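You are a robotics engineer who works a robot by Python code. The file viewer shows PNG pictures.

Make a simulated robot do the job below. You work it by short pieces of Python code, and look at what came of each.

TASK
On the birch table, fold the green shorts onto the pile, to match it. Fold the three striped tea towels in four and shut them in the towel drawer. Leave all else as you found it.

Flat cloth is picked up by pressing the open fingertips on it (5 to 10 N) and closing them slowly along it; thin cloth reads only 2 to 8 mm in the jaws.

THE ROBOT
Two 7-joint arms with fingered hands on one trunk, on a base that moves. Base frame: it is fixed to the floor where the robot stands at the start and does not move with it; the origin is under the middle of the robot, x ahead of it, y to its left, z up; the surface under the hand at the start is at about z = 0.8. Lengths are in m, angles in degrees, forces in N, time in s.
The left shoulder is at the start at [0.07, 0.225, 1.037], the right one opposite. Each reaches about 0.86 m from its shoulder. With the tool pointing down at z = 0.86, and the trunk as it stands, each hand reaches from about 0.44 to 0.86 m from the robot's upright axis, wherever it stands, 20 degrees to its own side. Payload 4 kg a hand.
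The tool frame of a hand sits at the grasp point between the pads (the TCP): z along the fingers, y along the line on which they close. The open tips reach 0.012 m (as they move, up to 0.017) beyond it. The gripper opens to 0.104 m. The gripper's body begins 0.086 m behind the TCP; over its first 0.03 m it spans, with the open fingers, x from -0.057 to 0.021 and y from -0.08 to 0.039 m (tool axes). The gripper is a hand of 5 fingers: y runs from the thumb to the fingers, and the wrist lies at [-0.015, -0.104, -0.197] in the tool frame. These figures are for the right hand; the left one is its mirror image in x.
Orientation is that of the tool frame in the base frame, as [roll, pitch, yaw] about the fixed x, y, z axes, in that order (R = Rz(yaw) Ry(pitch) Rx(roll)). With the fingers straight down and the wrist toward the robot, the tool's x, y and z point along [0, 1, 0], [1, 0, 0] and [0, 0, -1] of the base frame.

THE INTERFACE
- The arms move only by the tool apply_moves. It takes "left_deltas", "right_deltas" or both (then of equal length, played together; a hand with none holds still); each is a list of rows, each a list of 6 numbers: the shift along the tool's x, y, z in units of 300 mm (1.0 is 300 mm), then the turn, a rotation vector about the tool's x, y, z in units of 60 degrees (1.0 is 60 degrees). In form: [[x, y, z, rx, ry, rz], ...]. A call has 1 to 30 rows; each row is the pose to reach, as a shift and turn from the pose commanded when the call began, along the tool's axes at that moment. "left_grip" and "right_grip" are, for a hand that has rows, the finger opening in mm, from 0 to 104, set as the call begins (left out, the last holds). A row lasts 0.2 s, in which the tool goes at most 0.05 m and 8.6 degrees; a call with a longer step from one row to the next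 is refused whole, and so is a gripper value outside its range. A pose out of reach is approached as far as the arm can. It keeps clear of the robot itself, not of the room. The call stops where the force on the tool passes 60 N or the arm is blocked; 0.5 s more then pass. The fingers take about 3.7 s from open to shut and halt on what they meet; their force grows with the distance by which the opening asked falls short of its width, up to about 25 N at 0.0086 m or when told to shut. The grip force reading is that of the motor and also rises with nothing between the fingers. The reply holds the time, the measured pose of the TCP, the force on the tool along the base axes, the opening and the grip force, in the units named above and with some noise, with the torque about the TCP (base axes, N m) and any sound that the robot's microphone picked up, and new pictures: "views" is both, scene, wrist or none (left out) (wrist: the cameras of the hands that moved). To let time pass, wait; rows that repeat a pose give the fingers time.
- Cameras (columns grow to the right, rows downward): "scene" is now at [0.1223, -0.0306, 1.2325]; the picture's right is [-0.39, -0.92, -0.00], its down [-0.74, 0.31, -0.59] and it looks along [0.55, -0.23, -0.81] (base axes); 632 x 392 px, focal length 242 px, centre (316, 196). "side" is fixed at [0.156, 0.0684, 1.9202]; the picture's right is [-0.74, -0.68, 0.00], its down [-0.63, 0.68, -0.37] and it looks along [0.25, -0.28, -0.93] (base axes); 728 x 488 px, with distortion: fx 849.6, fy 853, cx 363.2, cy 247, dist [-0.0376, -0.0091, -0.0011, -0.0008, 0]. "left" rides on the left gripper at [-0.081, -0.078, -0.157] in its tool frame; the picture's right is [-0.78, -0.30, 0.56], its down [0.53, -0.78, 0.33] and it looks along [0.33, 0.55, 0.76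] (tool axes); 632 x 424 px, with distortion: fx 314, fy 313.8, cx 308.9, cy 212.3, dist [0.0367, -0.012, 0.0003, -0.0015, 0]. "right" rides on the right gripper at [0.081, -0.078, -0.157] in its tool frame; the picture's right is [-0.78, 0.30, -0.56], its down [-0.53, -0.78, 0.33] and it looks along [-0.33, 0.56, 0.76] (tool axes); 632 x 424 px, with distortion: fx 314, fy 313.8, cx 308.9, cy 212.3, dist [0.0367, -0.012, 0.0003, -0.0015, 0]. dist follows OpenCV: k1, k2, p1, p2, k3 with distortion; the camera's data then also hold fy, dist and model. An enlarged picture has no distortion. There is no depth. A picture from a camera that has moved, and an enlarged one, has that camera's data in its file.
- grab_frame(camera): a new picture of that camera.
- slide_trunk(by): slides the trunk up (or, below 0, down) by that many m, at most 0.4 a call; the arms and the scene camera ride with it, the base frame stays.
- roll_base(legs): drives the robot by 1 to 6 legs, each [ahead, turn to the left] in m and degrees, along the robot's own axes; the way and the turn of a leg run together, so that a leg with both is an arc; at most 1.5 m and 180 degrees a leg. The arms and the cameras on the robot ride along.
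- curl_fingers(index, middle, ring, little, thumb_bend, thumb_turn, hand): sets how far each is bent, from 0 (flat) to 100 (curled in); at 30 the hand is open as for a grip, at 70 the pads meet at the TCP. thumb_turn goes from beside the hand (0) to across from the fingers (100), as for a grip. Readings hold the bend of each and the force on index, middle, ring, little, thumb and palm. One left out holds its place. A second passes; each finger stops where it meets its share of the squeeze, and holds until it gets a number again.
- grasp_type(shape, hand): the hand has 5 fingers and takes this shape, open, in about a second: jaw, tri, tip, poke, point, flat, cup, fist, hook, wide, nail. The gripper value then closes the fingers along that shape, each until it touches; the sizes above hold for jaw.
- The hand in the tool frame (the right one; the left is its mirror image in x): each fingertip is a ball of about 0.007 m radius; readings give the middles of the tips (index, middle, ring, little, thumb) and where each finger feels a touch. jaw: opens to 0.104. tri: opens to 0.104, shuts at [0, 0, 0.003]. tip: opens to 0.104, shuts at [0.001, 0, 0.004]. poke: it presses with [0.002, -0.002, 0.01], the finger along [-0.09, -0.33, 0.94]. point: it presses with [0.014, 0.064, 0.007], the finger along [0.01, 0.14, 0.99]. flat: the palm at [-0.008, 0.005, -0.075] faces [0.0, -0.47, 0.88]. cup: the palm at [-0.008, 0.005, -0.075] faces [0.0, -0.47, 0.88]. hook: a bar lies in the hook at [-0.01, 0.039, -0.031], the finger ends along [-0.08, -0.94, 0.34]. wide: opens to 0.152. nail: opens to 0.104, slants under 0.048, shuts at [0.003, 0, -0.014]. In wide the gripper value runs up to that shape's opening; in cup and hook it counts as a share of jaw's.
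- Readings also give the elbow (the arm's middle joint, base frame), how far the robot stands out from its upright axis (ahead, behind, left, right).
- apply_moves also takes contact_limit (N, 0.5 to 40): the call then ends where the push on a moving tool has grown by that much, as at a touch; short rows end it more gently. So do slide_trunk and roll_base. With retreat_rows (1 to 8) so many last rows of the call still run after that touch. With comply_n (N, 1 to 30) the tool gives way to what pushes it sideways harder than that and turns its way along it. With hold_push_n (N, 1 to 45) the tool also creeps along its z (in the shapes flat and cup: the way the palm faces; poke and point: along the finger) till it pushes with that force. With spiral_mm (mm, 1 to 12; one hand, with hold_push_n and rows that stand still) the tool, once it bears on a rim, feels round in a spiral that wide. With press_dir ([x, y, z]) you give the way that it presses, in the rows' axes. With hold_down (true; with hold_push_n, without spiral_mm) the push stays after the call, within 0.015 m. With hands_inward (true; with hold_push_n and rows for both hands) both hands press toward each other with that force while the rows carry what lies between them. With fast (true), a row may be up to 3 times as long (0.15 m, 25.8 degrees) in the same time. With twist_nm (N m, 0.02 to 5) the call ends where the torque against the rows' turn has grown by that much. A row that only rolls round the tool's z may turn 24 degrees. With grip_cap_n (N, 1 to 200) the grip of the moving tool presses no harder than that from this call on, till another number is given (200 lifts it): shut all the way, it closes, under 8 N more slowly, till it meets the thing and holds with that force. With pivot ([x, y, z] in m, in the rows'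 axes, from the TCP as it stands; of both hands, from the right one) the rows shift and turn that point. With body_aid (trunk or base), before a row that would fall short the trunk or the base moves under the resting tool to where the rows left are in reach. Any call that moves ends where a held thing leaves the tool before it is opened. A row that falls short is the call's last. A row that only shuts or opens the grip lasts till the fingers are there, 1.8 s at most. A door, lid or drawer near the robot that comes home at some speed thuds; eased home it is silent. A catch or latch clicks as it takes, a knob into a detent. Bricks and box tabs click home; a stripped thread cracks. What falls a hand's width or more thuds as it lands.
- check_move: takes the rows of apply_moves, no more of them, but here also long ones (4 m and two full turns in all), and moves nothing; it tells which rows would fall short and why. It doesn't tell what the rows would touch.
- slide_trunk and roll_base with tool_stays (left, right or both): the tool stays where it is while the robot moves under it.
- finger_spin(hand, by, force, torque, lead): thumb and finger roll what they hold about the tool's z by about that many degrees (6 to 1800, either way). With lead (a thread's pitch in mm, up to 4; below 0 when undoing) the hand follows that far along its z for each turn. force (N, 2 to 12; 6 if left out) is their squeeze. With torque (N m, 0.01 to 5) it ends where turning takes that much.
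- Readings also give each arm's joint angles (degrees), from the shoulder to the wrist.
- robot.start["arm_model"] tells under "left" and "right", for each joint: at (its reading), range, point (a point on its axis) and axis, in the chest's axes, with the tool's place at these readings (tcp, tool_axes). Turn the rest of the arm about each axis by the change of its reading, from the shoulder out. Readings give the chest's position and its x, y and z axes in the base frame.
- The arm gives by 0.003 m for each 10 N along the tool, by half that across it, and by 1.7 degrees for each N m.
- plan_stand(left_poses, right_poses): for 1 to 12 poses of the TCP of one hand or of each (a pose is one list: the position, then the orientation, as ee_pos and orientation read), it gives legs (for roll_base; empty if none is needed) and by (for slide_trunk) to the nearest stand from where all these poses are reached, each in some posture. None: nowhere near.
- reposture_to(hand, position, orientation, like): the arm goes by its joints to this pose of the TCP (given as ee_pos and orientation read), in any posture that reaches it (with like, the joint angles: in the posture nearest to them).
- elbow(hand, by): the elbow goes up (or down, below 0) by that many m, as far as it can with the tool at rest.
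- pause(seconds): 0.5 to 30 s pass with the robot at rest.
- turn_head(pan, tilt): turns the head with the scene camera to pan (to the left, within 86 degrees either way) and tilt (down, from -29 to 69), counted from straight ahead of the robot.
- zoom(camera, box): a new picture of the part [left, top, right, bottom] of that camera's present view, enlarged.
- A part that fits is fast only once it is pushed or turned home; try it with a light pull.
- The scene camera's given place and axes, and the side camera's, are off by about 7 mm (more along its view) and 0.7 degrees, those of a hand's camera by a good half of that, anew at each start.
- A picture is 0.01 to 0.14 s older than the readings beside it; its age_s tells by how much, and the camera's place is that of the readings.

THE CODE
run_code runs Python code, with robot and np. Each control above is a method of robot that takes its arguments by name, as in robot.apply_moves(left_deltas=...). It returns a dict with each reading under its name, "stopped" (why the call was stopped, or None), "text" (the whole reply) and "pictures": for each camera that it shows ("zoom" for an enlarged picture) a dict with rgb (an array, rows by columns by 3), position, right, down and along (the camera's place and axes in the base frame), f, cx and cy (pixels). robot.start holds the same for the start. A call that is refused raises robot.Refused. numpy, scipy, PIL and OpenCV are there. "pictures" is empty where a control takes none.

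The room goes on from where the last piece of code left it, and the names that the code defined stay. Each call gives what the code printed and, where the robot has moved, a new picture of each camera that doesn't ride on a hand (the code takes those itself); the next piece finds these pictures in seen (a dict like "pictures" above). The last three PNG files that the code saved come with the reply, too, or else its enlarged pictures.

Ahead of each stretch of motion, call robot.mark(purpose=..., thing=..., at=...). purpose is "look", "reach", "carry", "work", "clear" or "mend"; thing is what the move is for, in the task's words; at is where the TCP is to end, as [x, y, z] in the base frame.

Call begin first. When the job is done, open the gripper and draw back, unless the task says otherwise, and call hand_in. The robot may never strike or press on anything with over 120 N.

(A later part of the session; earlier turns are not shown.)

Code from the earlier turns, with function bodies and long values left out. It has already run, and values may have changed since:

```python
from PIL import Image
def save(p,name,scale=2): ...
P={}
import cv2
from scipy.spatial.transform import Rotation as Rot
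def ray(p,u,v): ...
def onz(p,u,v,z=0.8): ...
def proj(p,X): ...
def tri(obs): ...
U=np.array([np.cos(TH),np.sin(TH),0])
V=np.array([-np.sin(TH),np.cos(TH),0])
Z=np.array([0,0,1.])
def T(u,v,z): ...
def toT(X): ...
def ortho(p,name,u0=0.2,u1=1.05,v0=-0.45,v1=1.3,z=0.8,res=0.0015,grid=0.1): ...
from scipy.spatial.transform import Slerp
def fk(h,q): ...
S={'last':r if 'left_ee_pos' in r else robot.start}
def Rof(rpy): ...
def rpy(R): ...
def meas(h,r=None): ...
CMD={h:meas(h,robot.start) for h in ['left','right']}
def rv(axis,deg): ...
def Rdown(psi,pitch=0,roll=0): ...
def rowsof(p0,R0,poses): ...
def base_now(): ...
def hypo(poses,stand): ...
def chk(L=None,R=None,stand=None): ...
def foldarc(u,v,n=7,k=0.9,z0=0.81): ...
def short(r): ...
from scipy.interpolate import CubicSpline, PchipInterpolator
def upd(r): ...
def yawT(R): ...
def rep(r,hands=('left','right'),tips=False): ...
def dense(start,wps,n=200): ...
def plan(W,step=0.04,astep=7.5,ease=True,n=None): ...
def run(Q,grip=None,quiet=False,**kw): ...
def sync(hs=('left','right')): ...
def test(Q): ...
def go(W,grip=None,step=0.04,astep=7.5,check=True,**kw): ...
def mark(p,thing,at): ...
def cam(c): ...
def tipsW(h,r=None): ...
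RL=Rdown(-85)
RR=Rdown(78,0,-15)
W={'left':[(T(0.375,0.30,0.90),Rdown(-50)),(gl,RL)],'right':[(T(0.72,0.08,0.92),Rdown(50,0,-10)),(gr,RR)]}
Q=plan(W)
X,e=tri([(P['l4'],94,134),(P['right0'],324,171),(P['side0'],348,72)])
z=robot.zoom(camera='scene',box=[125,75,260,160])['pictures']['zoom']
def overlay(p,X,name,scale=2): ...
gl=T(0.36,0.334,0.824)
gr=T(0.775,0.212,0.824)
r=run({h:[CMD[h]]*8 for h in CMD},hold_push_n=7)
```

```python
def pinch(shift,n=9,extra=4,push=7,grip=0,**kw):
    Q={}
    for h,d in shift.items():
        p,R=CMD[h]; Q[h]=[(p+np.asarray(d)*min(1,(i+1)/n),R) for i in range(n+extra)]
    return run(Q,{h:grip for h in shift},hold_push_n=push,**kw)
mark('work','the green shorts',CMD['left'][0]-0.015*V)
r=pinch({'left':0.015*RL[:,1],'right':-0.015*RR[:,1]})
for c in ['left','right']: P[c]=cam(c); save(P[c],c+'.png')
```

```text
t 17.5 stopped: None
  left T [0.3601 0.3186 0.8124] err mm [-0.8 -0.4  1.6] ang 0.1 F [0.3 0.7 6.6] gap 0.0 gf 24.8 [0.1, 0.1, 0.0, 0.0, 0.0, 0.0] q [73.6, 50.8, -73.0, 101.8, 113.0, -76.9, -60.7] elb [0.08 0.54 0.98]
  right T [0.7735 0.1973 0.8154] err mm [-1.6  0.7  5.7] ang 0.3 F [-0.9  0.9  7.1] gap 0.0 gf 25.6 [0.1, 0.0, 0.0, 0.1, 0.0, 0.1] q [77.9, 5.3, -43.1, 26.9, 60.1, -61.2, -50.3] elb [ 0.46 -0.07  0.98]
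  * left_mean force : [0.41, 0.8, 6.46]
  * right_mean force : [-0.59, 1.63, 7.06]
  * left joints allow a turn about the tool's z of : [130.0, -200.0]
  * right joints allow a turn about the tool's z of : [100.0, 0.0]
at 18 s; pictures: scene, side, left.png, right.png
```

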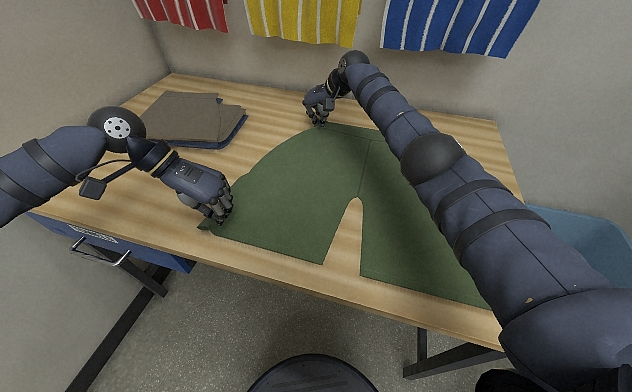

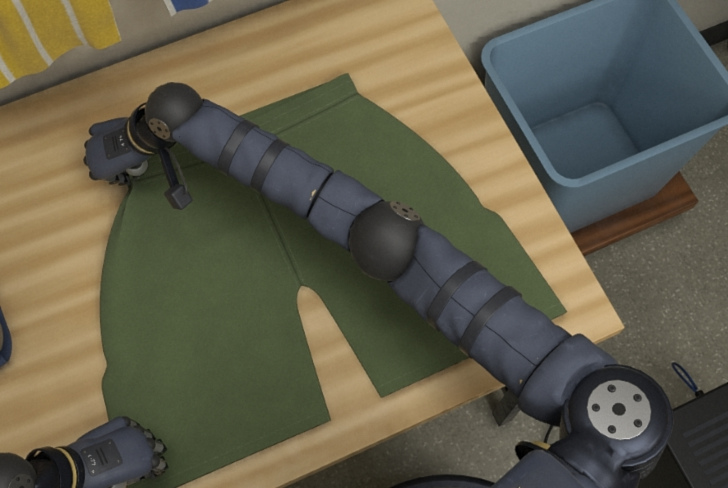

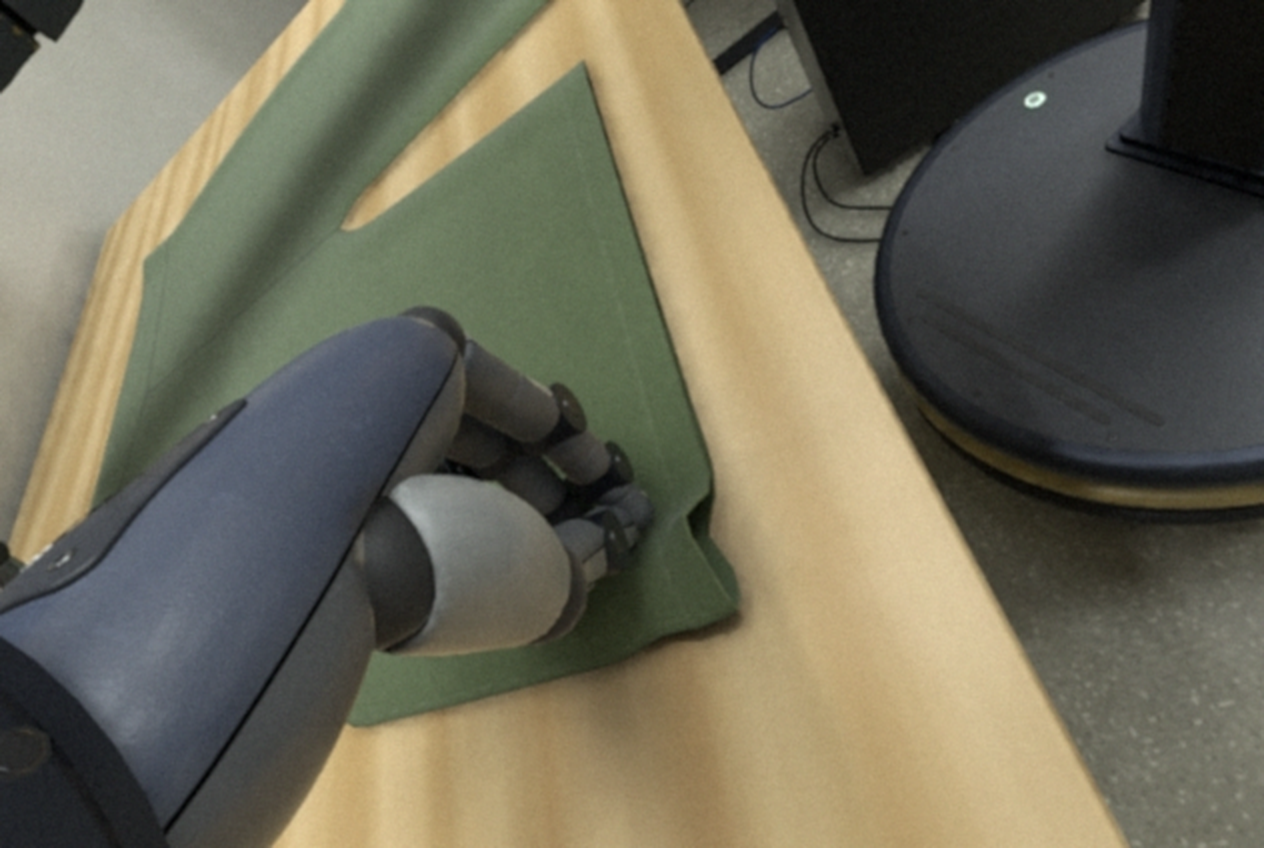

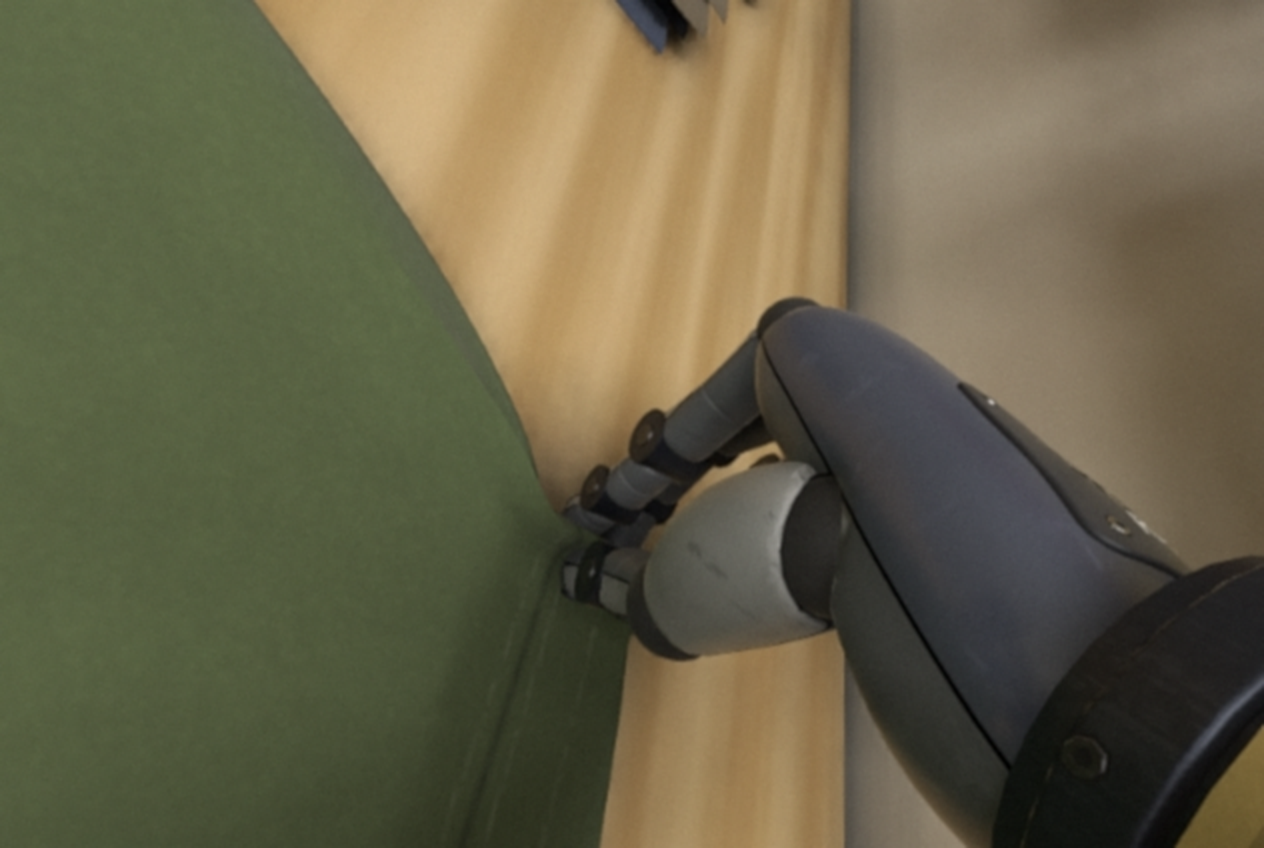

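```python
print(S['last']['left_fingertips'],S['last']['right_fingertips'])
def arcpt(u,v0,v1,a,k=0.9,z0=0.814,z1=0.822):
    c=(v0+v1)/2; rr=(v0-v1)/2; a=np.radians(a)
    return T(u,c+rr*np.cos(a),z0+(z1-z0)*a/np.pi+k*rr*np.sin(a))
aL=lambda a:arcpt(0.36,0.3186,-0.25,a); aR=lambda a:arcpt(0.7735,0.197,-0.13,a)
mark('work','the green shorts',aL(85))
r=go({'left':[(aL(a),RL) for a in (10,20,28)],'right':[(aR(a),RR) for a in (10,20,28)]},step=0.025)
for c in ['left','right']: P[c]=cam(c); save(P[c],c+'.png')
```

```text
[[-0.0041, 0.0116, 0.0026], [0.0122, 0.0047, 0.003], [0.0273, 0.0036, 0.0014], [0.0426, 0.0055, -0.0124], [0.0012, 0.0068, -0.0005]] [[0.0072, 0.0026, 0.0048], [-0.0084, 0.0026, 0.0056], [-0.0276, 0.0003, 0.0011], [-0.0419, 0.0021, -0.0117], [-0.0001, -0.0115, 0.0043]]
t 19.5 stopped: None
  left T [0.3598 0.2845 0.9352] err mm [-0.2 -0.8 -0.2] ang 0.3 F [ 0.5  1.  -1. ] gap 0.0019 gf 0.0 [0.0, 0.1, 0.1, 0.0, 0.0, 0.1] q [86.2, 46.0, -67.7, 103.1, 119.8, -85.2, -47.4] elb [0.11 0.54 1.03]
  right T [0.7736 0.178  0.884 ] err mm [ 0.1  0.1 -0.3] ang 0.1 F [-1.3 -0.6 -0.6] gap 0.0 gf 11.2 [0.0, 0.1, 0.1, 0.0, 0.0, 0.0] q [81.7, 9.1, -42.0, 34.0, 59.8, -69.6, -46.3] elb [ 0.47 -0.09  1.  ]
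  * left joints allow a turn about the tool's z of : [130.0, -230.0]
  * right joints allow a turn about the tool's z of : [110.0, -10.0]
at 20 s; pictures: scene, side, left.png, right.png
```

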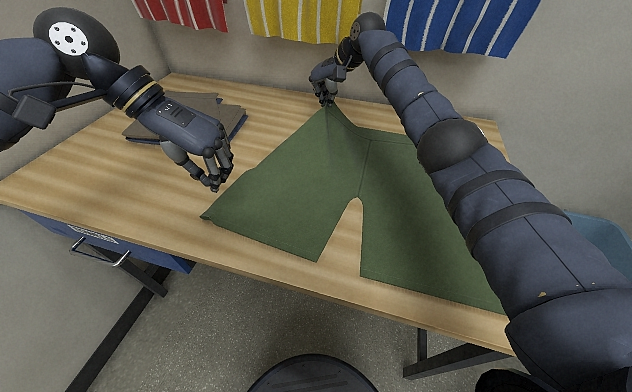

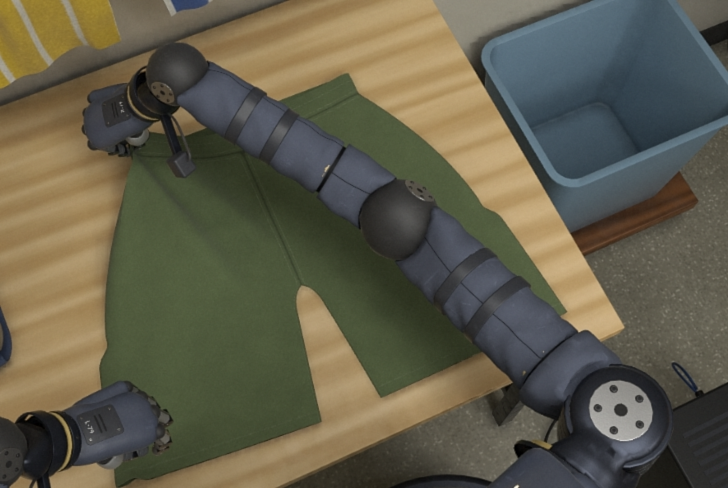

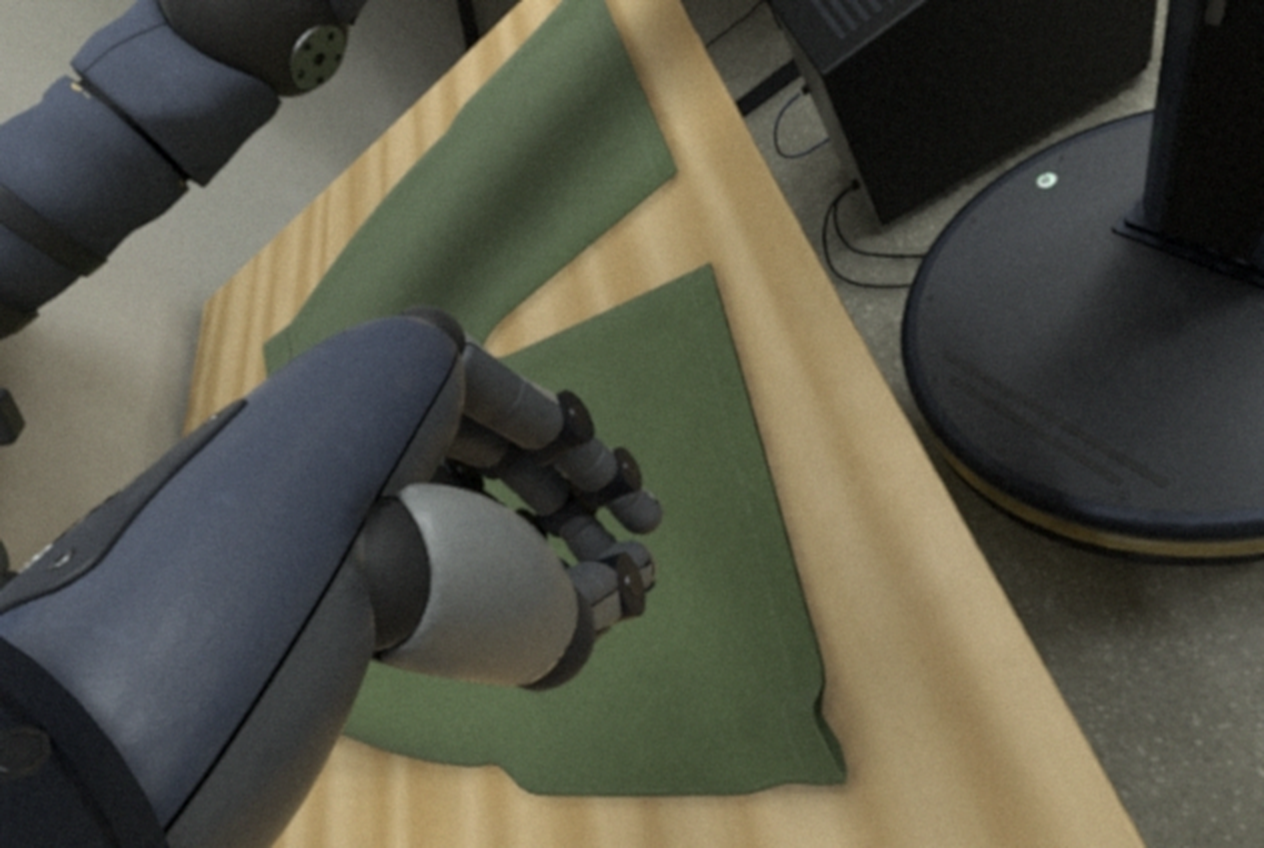

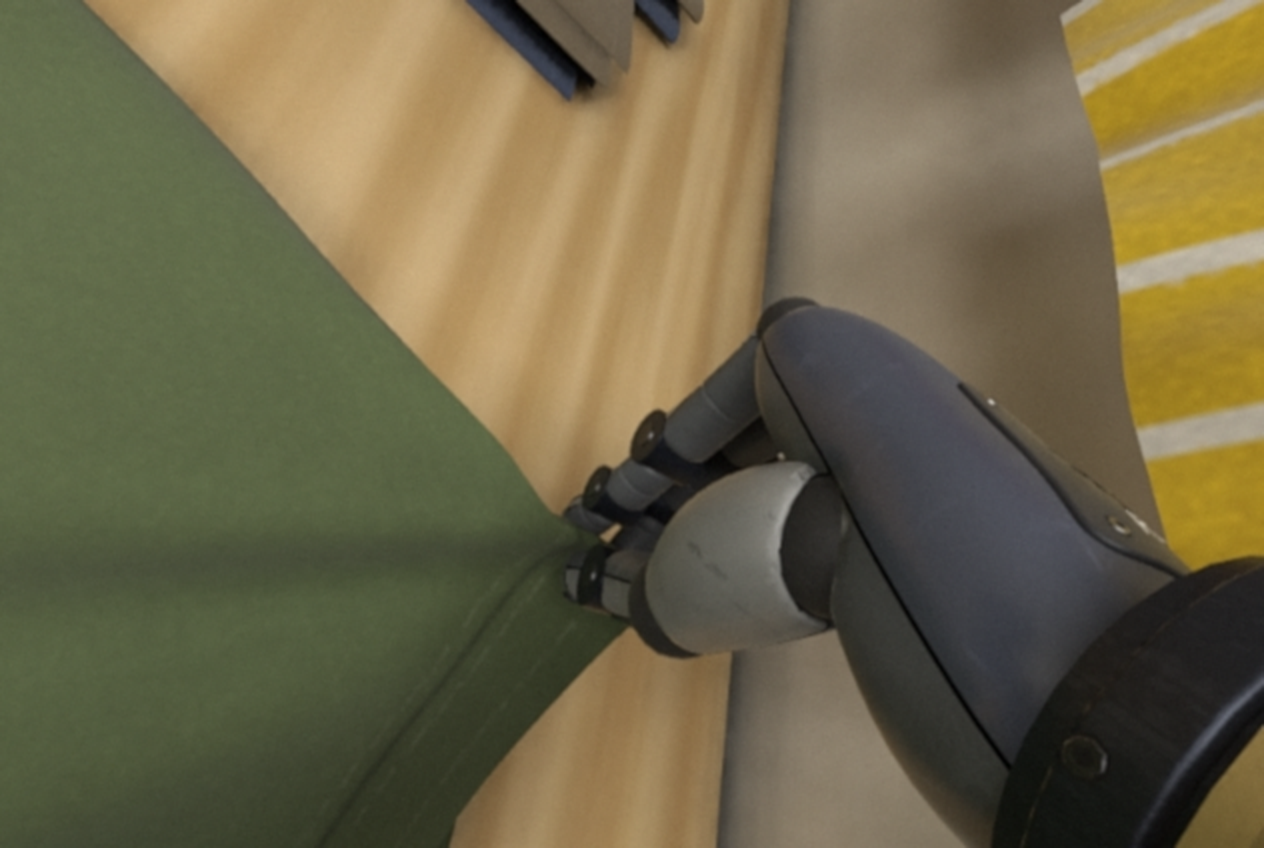

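```python
for uv in [(845,781),(760,793),(620,795),(530,793),(712,264)]: print(uv,toT(onz(P['left'],uv[0]/2,uv[1]/2,0.804)))
z=robot.zoom(camera='left',box=[300,300,460,424])['pictures']['zoom']; save(z,'a.png',1.5)
ortho(seen['side'],'b.png',v1=0.6,res=0.001,grid=0.05)
```

```text
(845, 781) [0.3617 0.3601 0.804 ]
(760, 793) [0.3983 0.3564 0.804 ]
(620, 795) [0.4677 0.3421 0.804 ]
(530, 793) [0.522  0.3291 0.804 ]
(712, 264) [0.3255 0.0909 0.804 ]
at 20 s; pictures: a.png, b.png
```

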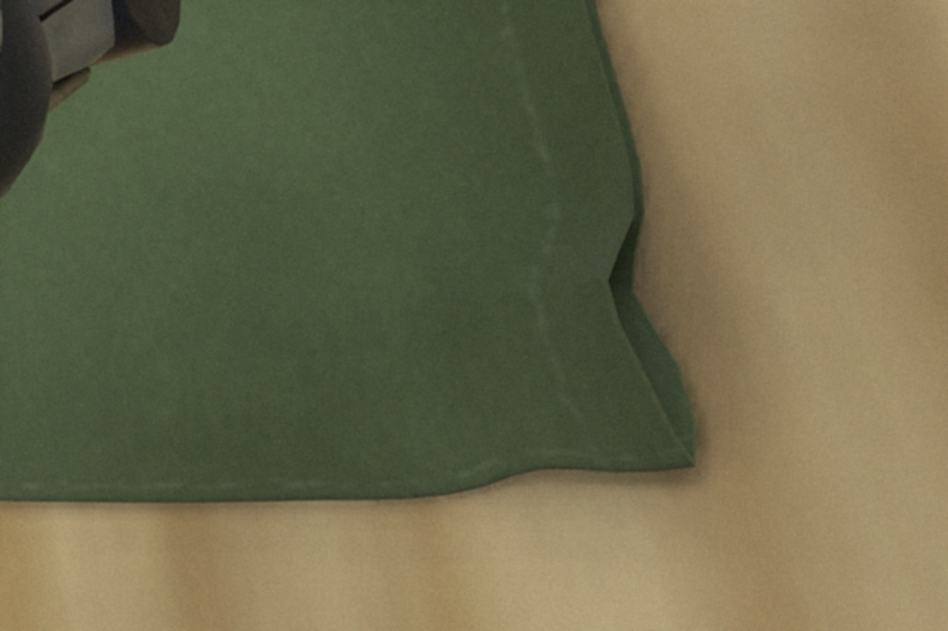

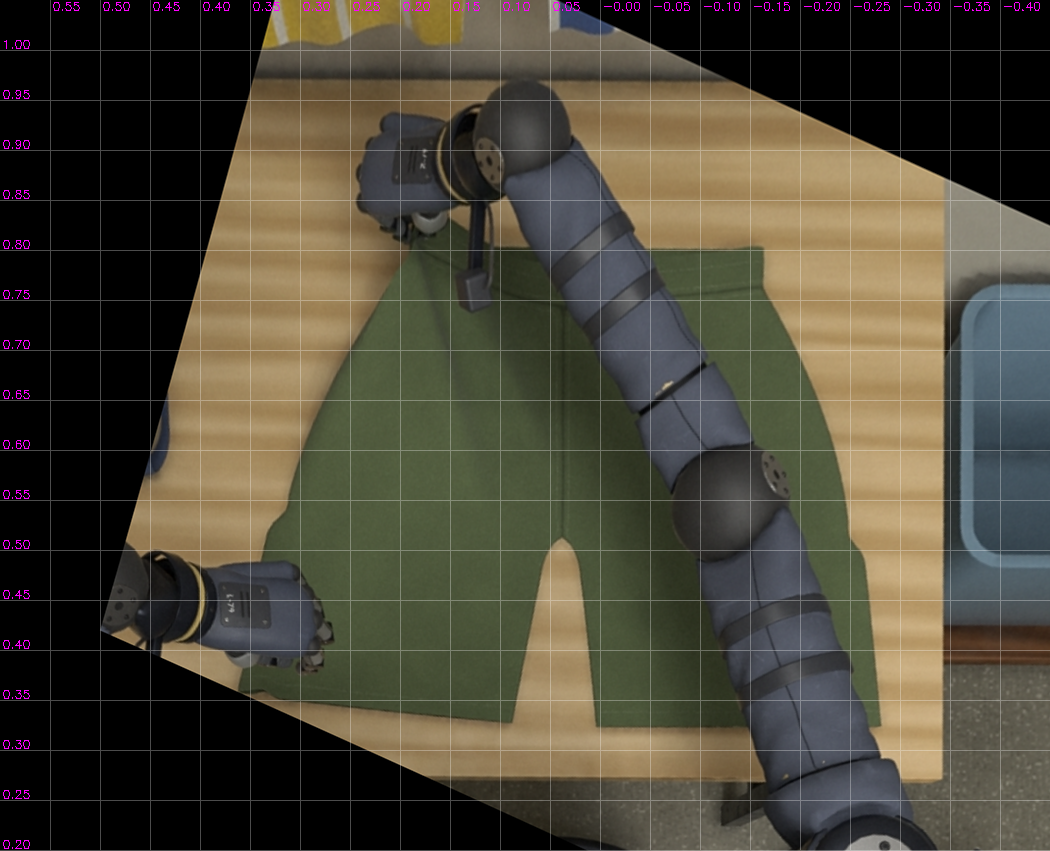

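```python
RL=Rdown(-92,6)
gl=T(0.39,0.340,0.822)
mark('mend','the green shorts',gl-0.01*Z)
r=go({'left':[(T(0.382,0.33,0.865),RL),(gl,RL)]},grip={'left':52},step=0.018,quiet=True)
r=run({'left':[CMD['left']]*8},hold_push_n=7,quiet=True)
rep(r,['left'],tips=True)
P['left']=cam('left'); save(P['left'],'left.png')
```

```text
t 23.8 stopped: None
  left T [0.391  0.3393 0.8141] err mm [0.9 0.6 2.1] ang 0.0 F [0.2 0.7 5.3] gap 0.0518 gf 0.1 [0.0, 0.0, 0.1, 0.0, 4.8, 0.1] q [72.3, 45.1, -69.7, 87.5, 118.0, -85.5, -74.7] elb [0.11 0.53 0.97]
    tips [[np.float64(0.384), np.float64(0.307), np.float64(0.813)], [np.float64(0.401), np.float64(0.306), np.float64(0.813)], [np.float64(0.418), np.float64(0.305), np.float64(0.817)], [np.float64(0.432), np.float64(0.304), np.float64(0.829)], [np.float64(0.392), np.float64(0.373), np.float64(0.809)]]
  * left_mean force : [0.64, 0.96, 3.51]
  * left_touch : [None, None, None, None, [-0.0044, -0.0383, 0.011]]
  * right_mean force : [-0.88, -0.41, -0.67]
  * left joints allow a turn about the tool's z of : [110.0, -220.0]
at 24 s; pictures: scene, side, left.png
```

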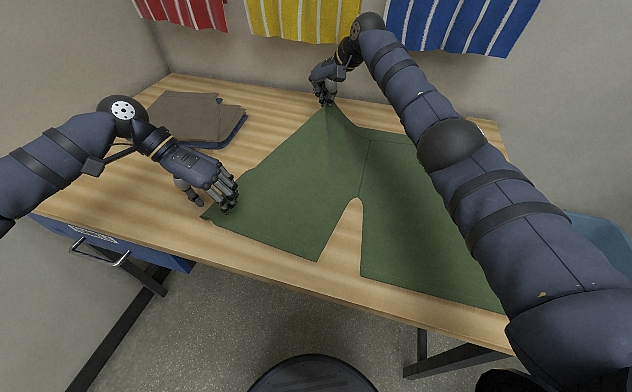

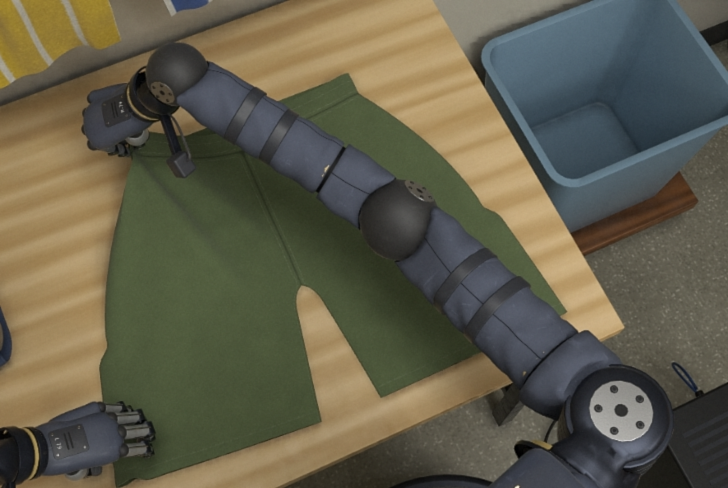

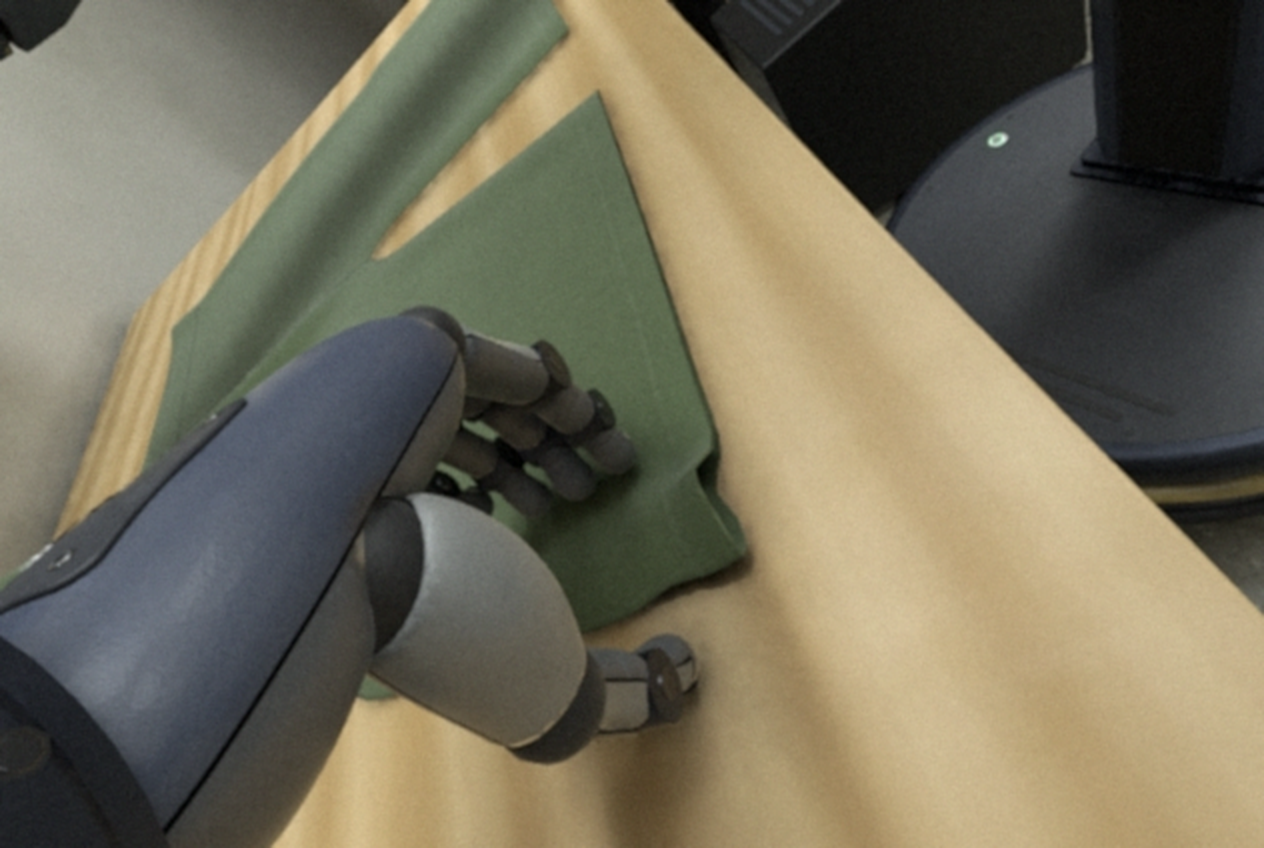

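```python
yy=RL[:,1].copy(); yy[2]=0
r=pinch({'left':0.018*yy},n=10,extra=4)
print(r['left_fingertips'])
P['left']=cam('left'); save(P['left'],'left.png')
z=robot.zoom(camera='left',box=[250,200,400,330])['pictures']['zoom']; save(z,'a.png',1.5)
```

```text
t 27.1 stopped: None
  left T [0.3898 0.3201 0.8122] err mm [ 0.3 -0.7  0.2] ang 0.4 F [1.  1.6 5.3] gap 0.0 gf 25.4 [0.0, 0.0, 0.0, 0.0, 0.3, 0.0] q [71.6, 44.3, -69.6, 89.9, 117.3, -83.6, -72.4] elb [0.11 0.53 0.96]
  * left_mean force : [1.42, 1.73, 4.36]
  * left_touch : [None, None, None, None, [-0.0021, -0.0186, 0.0109]]
  * right_mean force : [-1.01, -0.39, -0.73]
  * left joints allow a turn about the tool's z of : [120.0, -240.0]
[[-0.0059, -0.0018, 0.0035], [0.0123, -0.0025, 0.0023], [0.0282, 0.0001, -0.0001], [0.0425, 0.0017, -0.0117], [0.0007, -0.0143, 0.0027]]
at 28 s; pictures: scene, side, left.png, a.png
```

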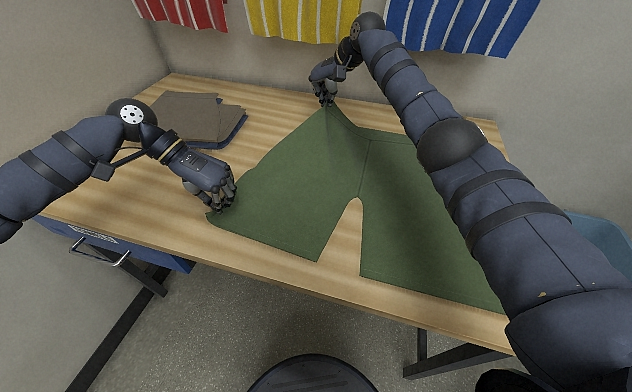

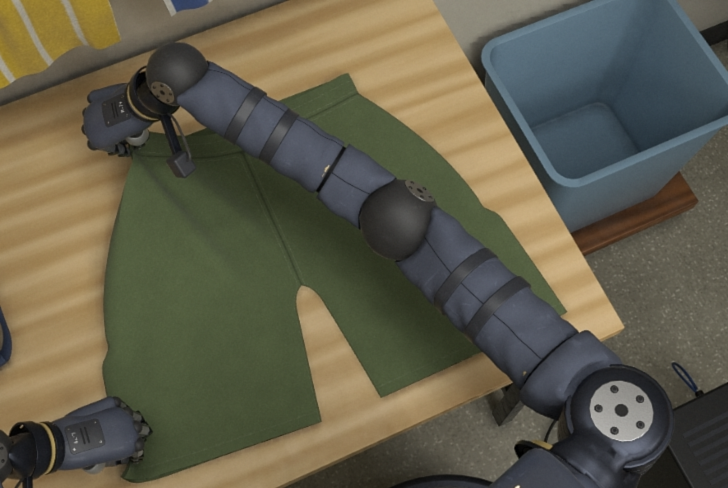

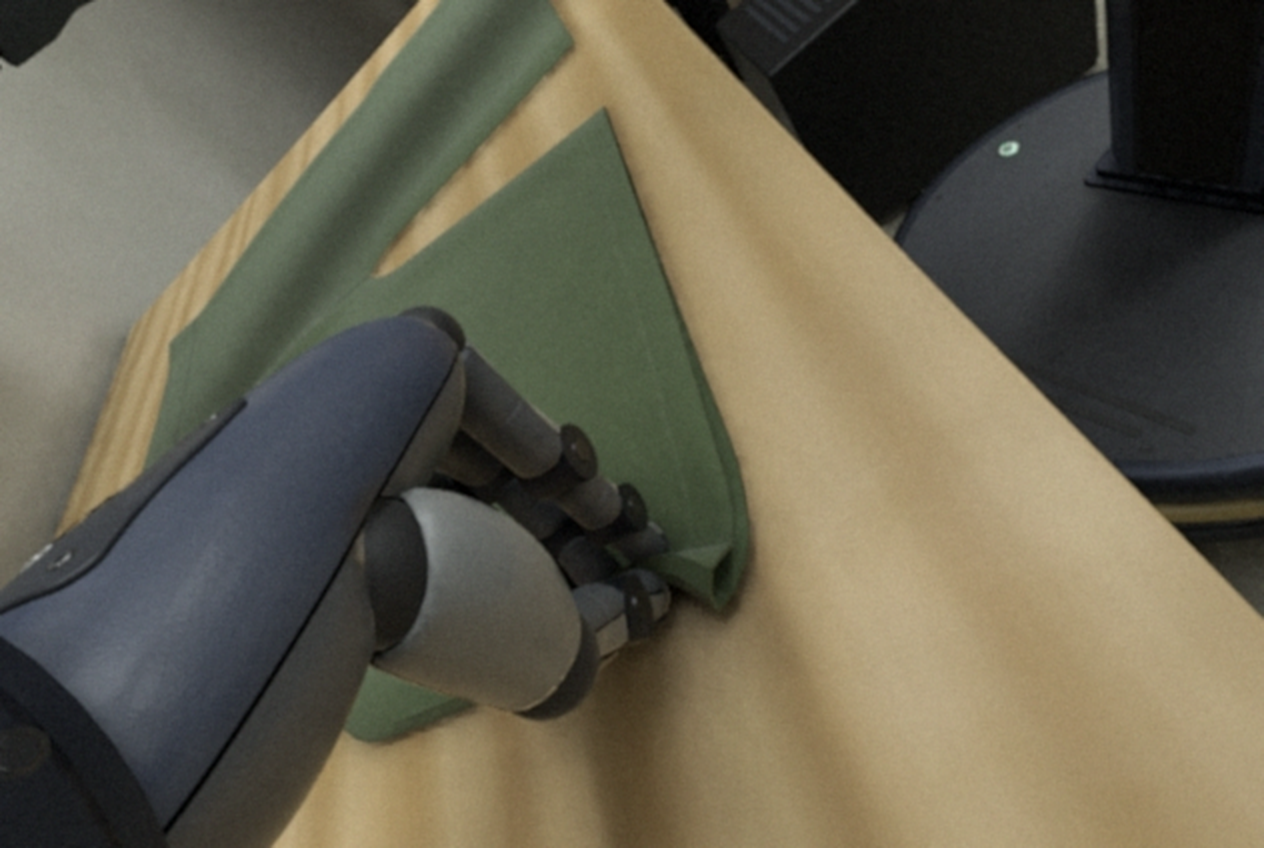

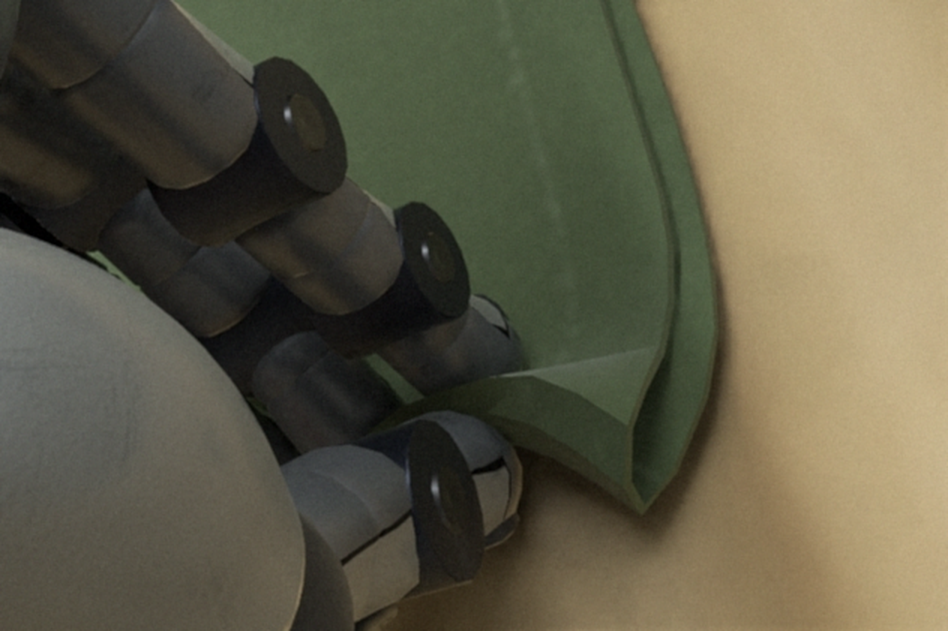

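```python
def aL(a): return arcpt(0.358+0.032*max(0,1-a/30),0.32,-0.255,a,k=0.9)
RL2=Rdown(-85,0)
mark('work','the green shorts',aL(95))
W={'left':[(aL(12),RL),(aL(28),RL),(aL(50),Rdown(-88,3)),(aL(72),RL2),(aL(95),RL2)],'right':[(aR(30),RR),(aR(38),RR),(aR(54),RR),(aR(74),RR),(aR(95),RR)]}
Q=plan(W,step=0.028); print(len(Q['left']),test(Q))
Q1={h:Q[h] for h in Q}
r=run(Q1)
for c in ['left','right']: P[c]=cam(c); save(P[c],c+'.png')
```

```text
19 {}
t 32.8 stopped: None
  left T [0.3576 0.0073 1.0766] err mm [-0.4 -0.1  0.6] ang 0.4 F [ 0.1  1.1 -0.8] gap 0.0 gf 24.9 [0.1, 0.0, 0.0, 0.1, 0.0, 0.0] q [109.3, 7.4, -68.5, 93.0, 121.2, -75.4, -13.8] elb [0.25 0.38 1.15]
  right T [0.7735 0.0196 0.9652] err mm [0.  0.4 0.4] ang 0.2 F [-1.   0.6 -0.8] gap 0.0 gf 11.8 [0.1, 0.0, 0.0, 0.1, 0.0, 0.0] q [80.5, 29.0, -35.1, 54.7, 65.7, -86.4, -46.7] elb [ 0.48 -0.2   1.  ]
  * left joints allow a turn about the tool's z of : [80.0, -140.0]
  * right joints allow a turn about the tool's z of : [160.0, -20.0]
at 34 s; pictures: scene, side, left.png, right.png
```

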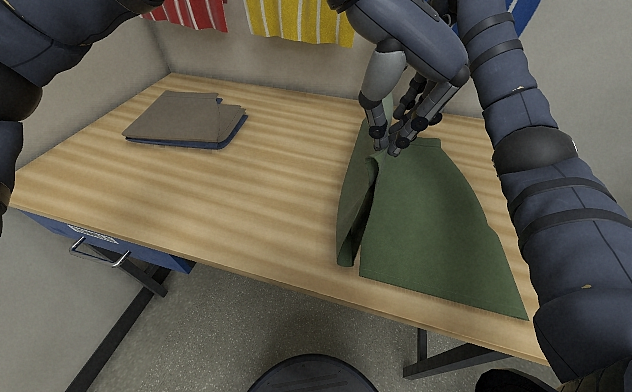

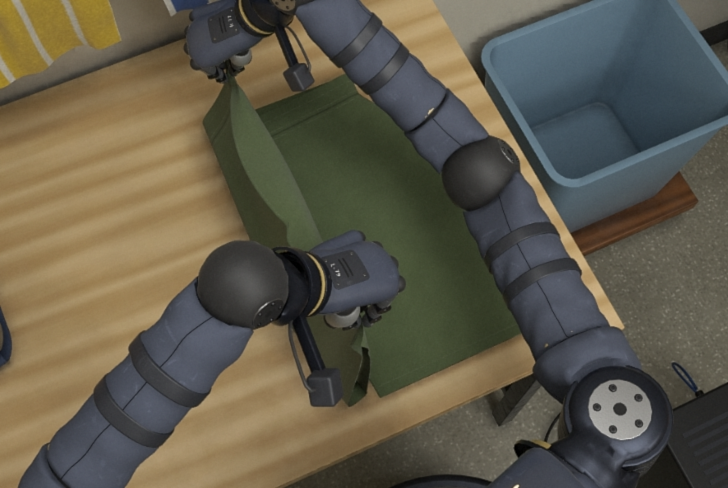

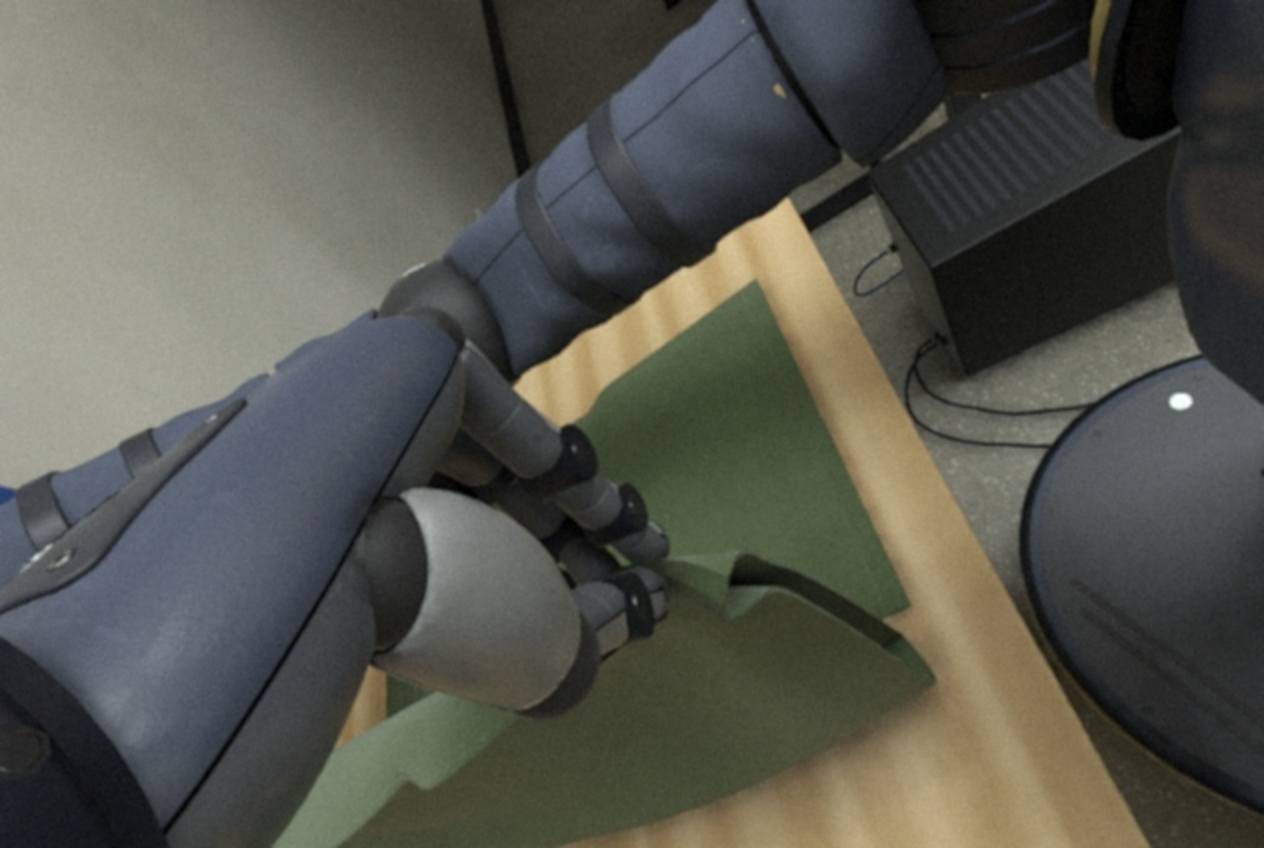

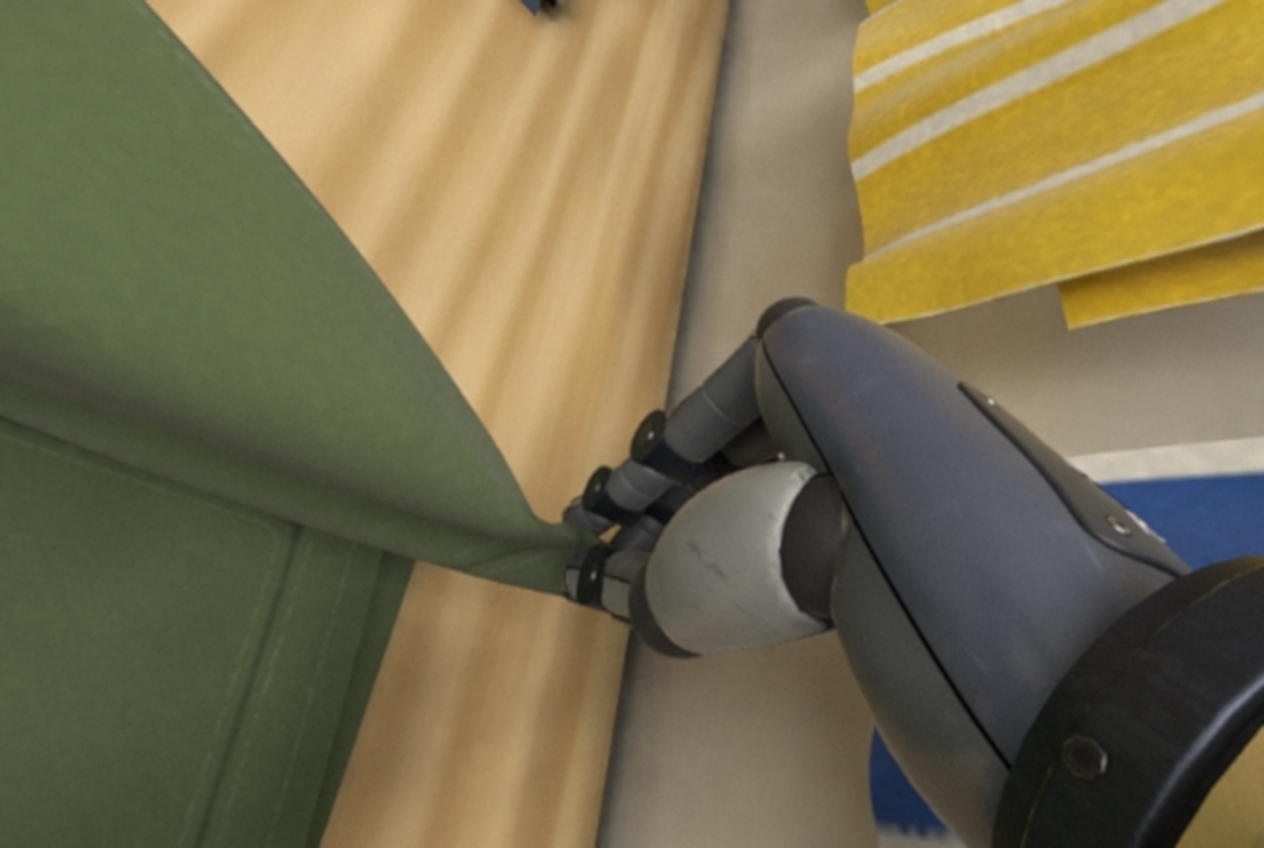

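```python
angs=[95,105,120,135,150,165,180]
for stand in [None,(0,0,16,0),(0,0,12,0),(0,0,8,0),(0,0,12,0.06),(0,0,8,0.06),(0,0,4,0.0)]:
    for psl,psr in [(-85,78),(-70,65)]:
        L=[(aL(a),Rdown(-85+(psl+85)*(a-95)/85)) for a in angs]; Rr=[(aR(a),Rdown(78+(psr-78)*(a-95)/85,0,-15)) for a in angs]
        print(stand,psl,psr,short(chk(L,Rr,stand)))
```

```text
None -85 78 {'left ': "row 5, 6, 7 (row 5: the arm would meet the robot's body; short by 0.058 m and 0.0 degrees; no clear posture reaches the last pose from here; it does w"}
None -70 65 {'left ': "row 5, 6, 7 (row 5: the arm would meet the robot's body; short by 0.058 m and 2.0 degrees; no clear posture reaches the last pose from here; it does w"}
(0, 0, 16, 0) -85 78 {'left ': 'row 5, 6, 7 (row 5: the arm would meet the other arm; short by 0.063 m and 0.0 degrees; no clear posture reaches the last pose from here; it does with'}
(0, 0, 16, 0) -70 65 {'left ': 'row 5, 6, 7 (row 5: the arm would meet the other arm; short by 0.051 m and 2.0 degrees; no clear posture reaches the last pose from here; it does with'}
(0, 0, 12, 0) -85 78 {'left ': 'row 4, 5, 6, 7 (row 4: the arm would meet the other arm; short by 0.006 m and 0.0 degrees; no clear posture reaches the last pose from here; it does w'}
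(0, 0, 12, 0) -70 65 {'left ': 'row 5, 6, 7 (row 5: the arm would meet the other arm; short by 0.057 m and 2.0 degrees; no clear posture reaches the last pose from here; it does with'}
(0, 0, 8, 0) -85 78 {'left ': 'row 4, 5, 6, 7 (row 4: the arm would meet the other arm; short by 0.025 m and 0.0 degrees; another posture of the arm reaches the last pose; with body', 'right': 'row 1 (row 1: joint 4 at its end (1 is at the shoulder); short by 0.005 m and 0.0 degrees; another posture of the arm reaches the last pose; with body'}
(0, 0, 8, 0) -70 65 {'left ': 'row 4, 5, 6, 7 (row 4: the arm would meet the other arm; short by 0.013 m and 1.0 degrees; another posture of the arm reaches the last pose; with body', 'right': 'row 1 (row 1: joint 4 at its end (1 is at the shoulder); short by 0.005 m and 0.0 degrees; another posture of the arm reaches the last pose; with body'}
(0, 0, 12, 0.06) -85 78 {'left ': 'row 4, 5, 6, 7 (row 4: the arm would meet the other arm; short by 0.006 m and 0.0 degrees; no clear posture reaches the last pose from here; it does w'}
(0, 0, 12, 0.06) -70 65 {'left ': 'row 5, 6, 7 (row 5: the arm would meet the other arm; short by 0.058 m and 2.0 degrees; no clear posture reaches the last pose from here; it does with'}
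(0, 0, 8, 0.06) -85 78 {'left ': 'row 4, 5, 6, 7 (row 4: the arm would meet the other arm; short by 0.024 m and 0.0 degrees; another posture of the arm reaches the last pose; with body'}
(0, 0, 8, 0.06) -70 65 {'left ': 'row 4, 5, 6, 7 (row 4: the arm would meet the other arm; short by 0.004 m and 0.0 degrees; another posture of the arm reaches the last pose; with body'}
(0, 0, 4, 0.0) -85 78 {'left ': 'row 3, 4, 5, 6, 7 (row 3: the arm would meet the other arm; short by 0.055 m and 0.0 degrees; another posture of the arm reaches the last pose; with b', 'right': 'row 1, 2, 3, 4 (row 1: the arm is stretched; short by 0.042 m and 3.0 degrees; another posture of the arm reaches the last pose; with body_aid the rob'}
(0, 0, 4, 0.0) -70 65 {'left ': 'row 3, 4, 5, 6, 7 (row 3: the arm would meet the other arm; short by 0.057 m and 2.0 degrees; another posture of the arm reaches the last pose; with b', 'right': 'row 1, 2, 3 (row 1: the arm is stretched; short by 0.042 m and 3.0 degrees; another posture of the arm reaches the last pose; with body_aid the robot '}
at 35 s; pictures: scene, side
```

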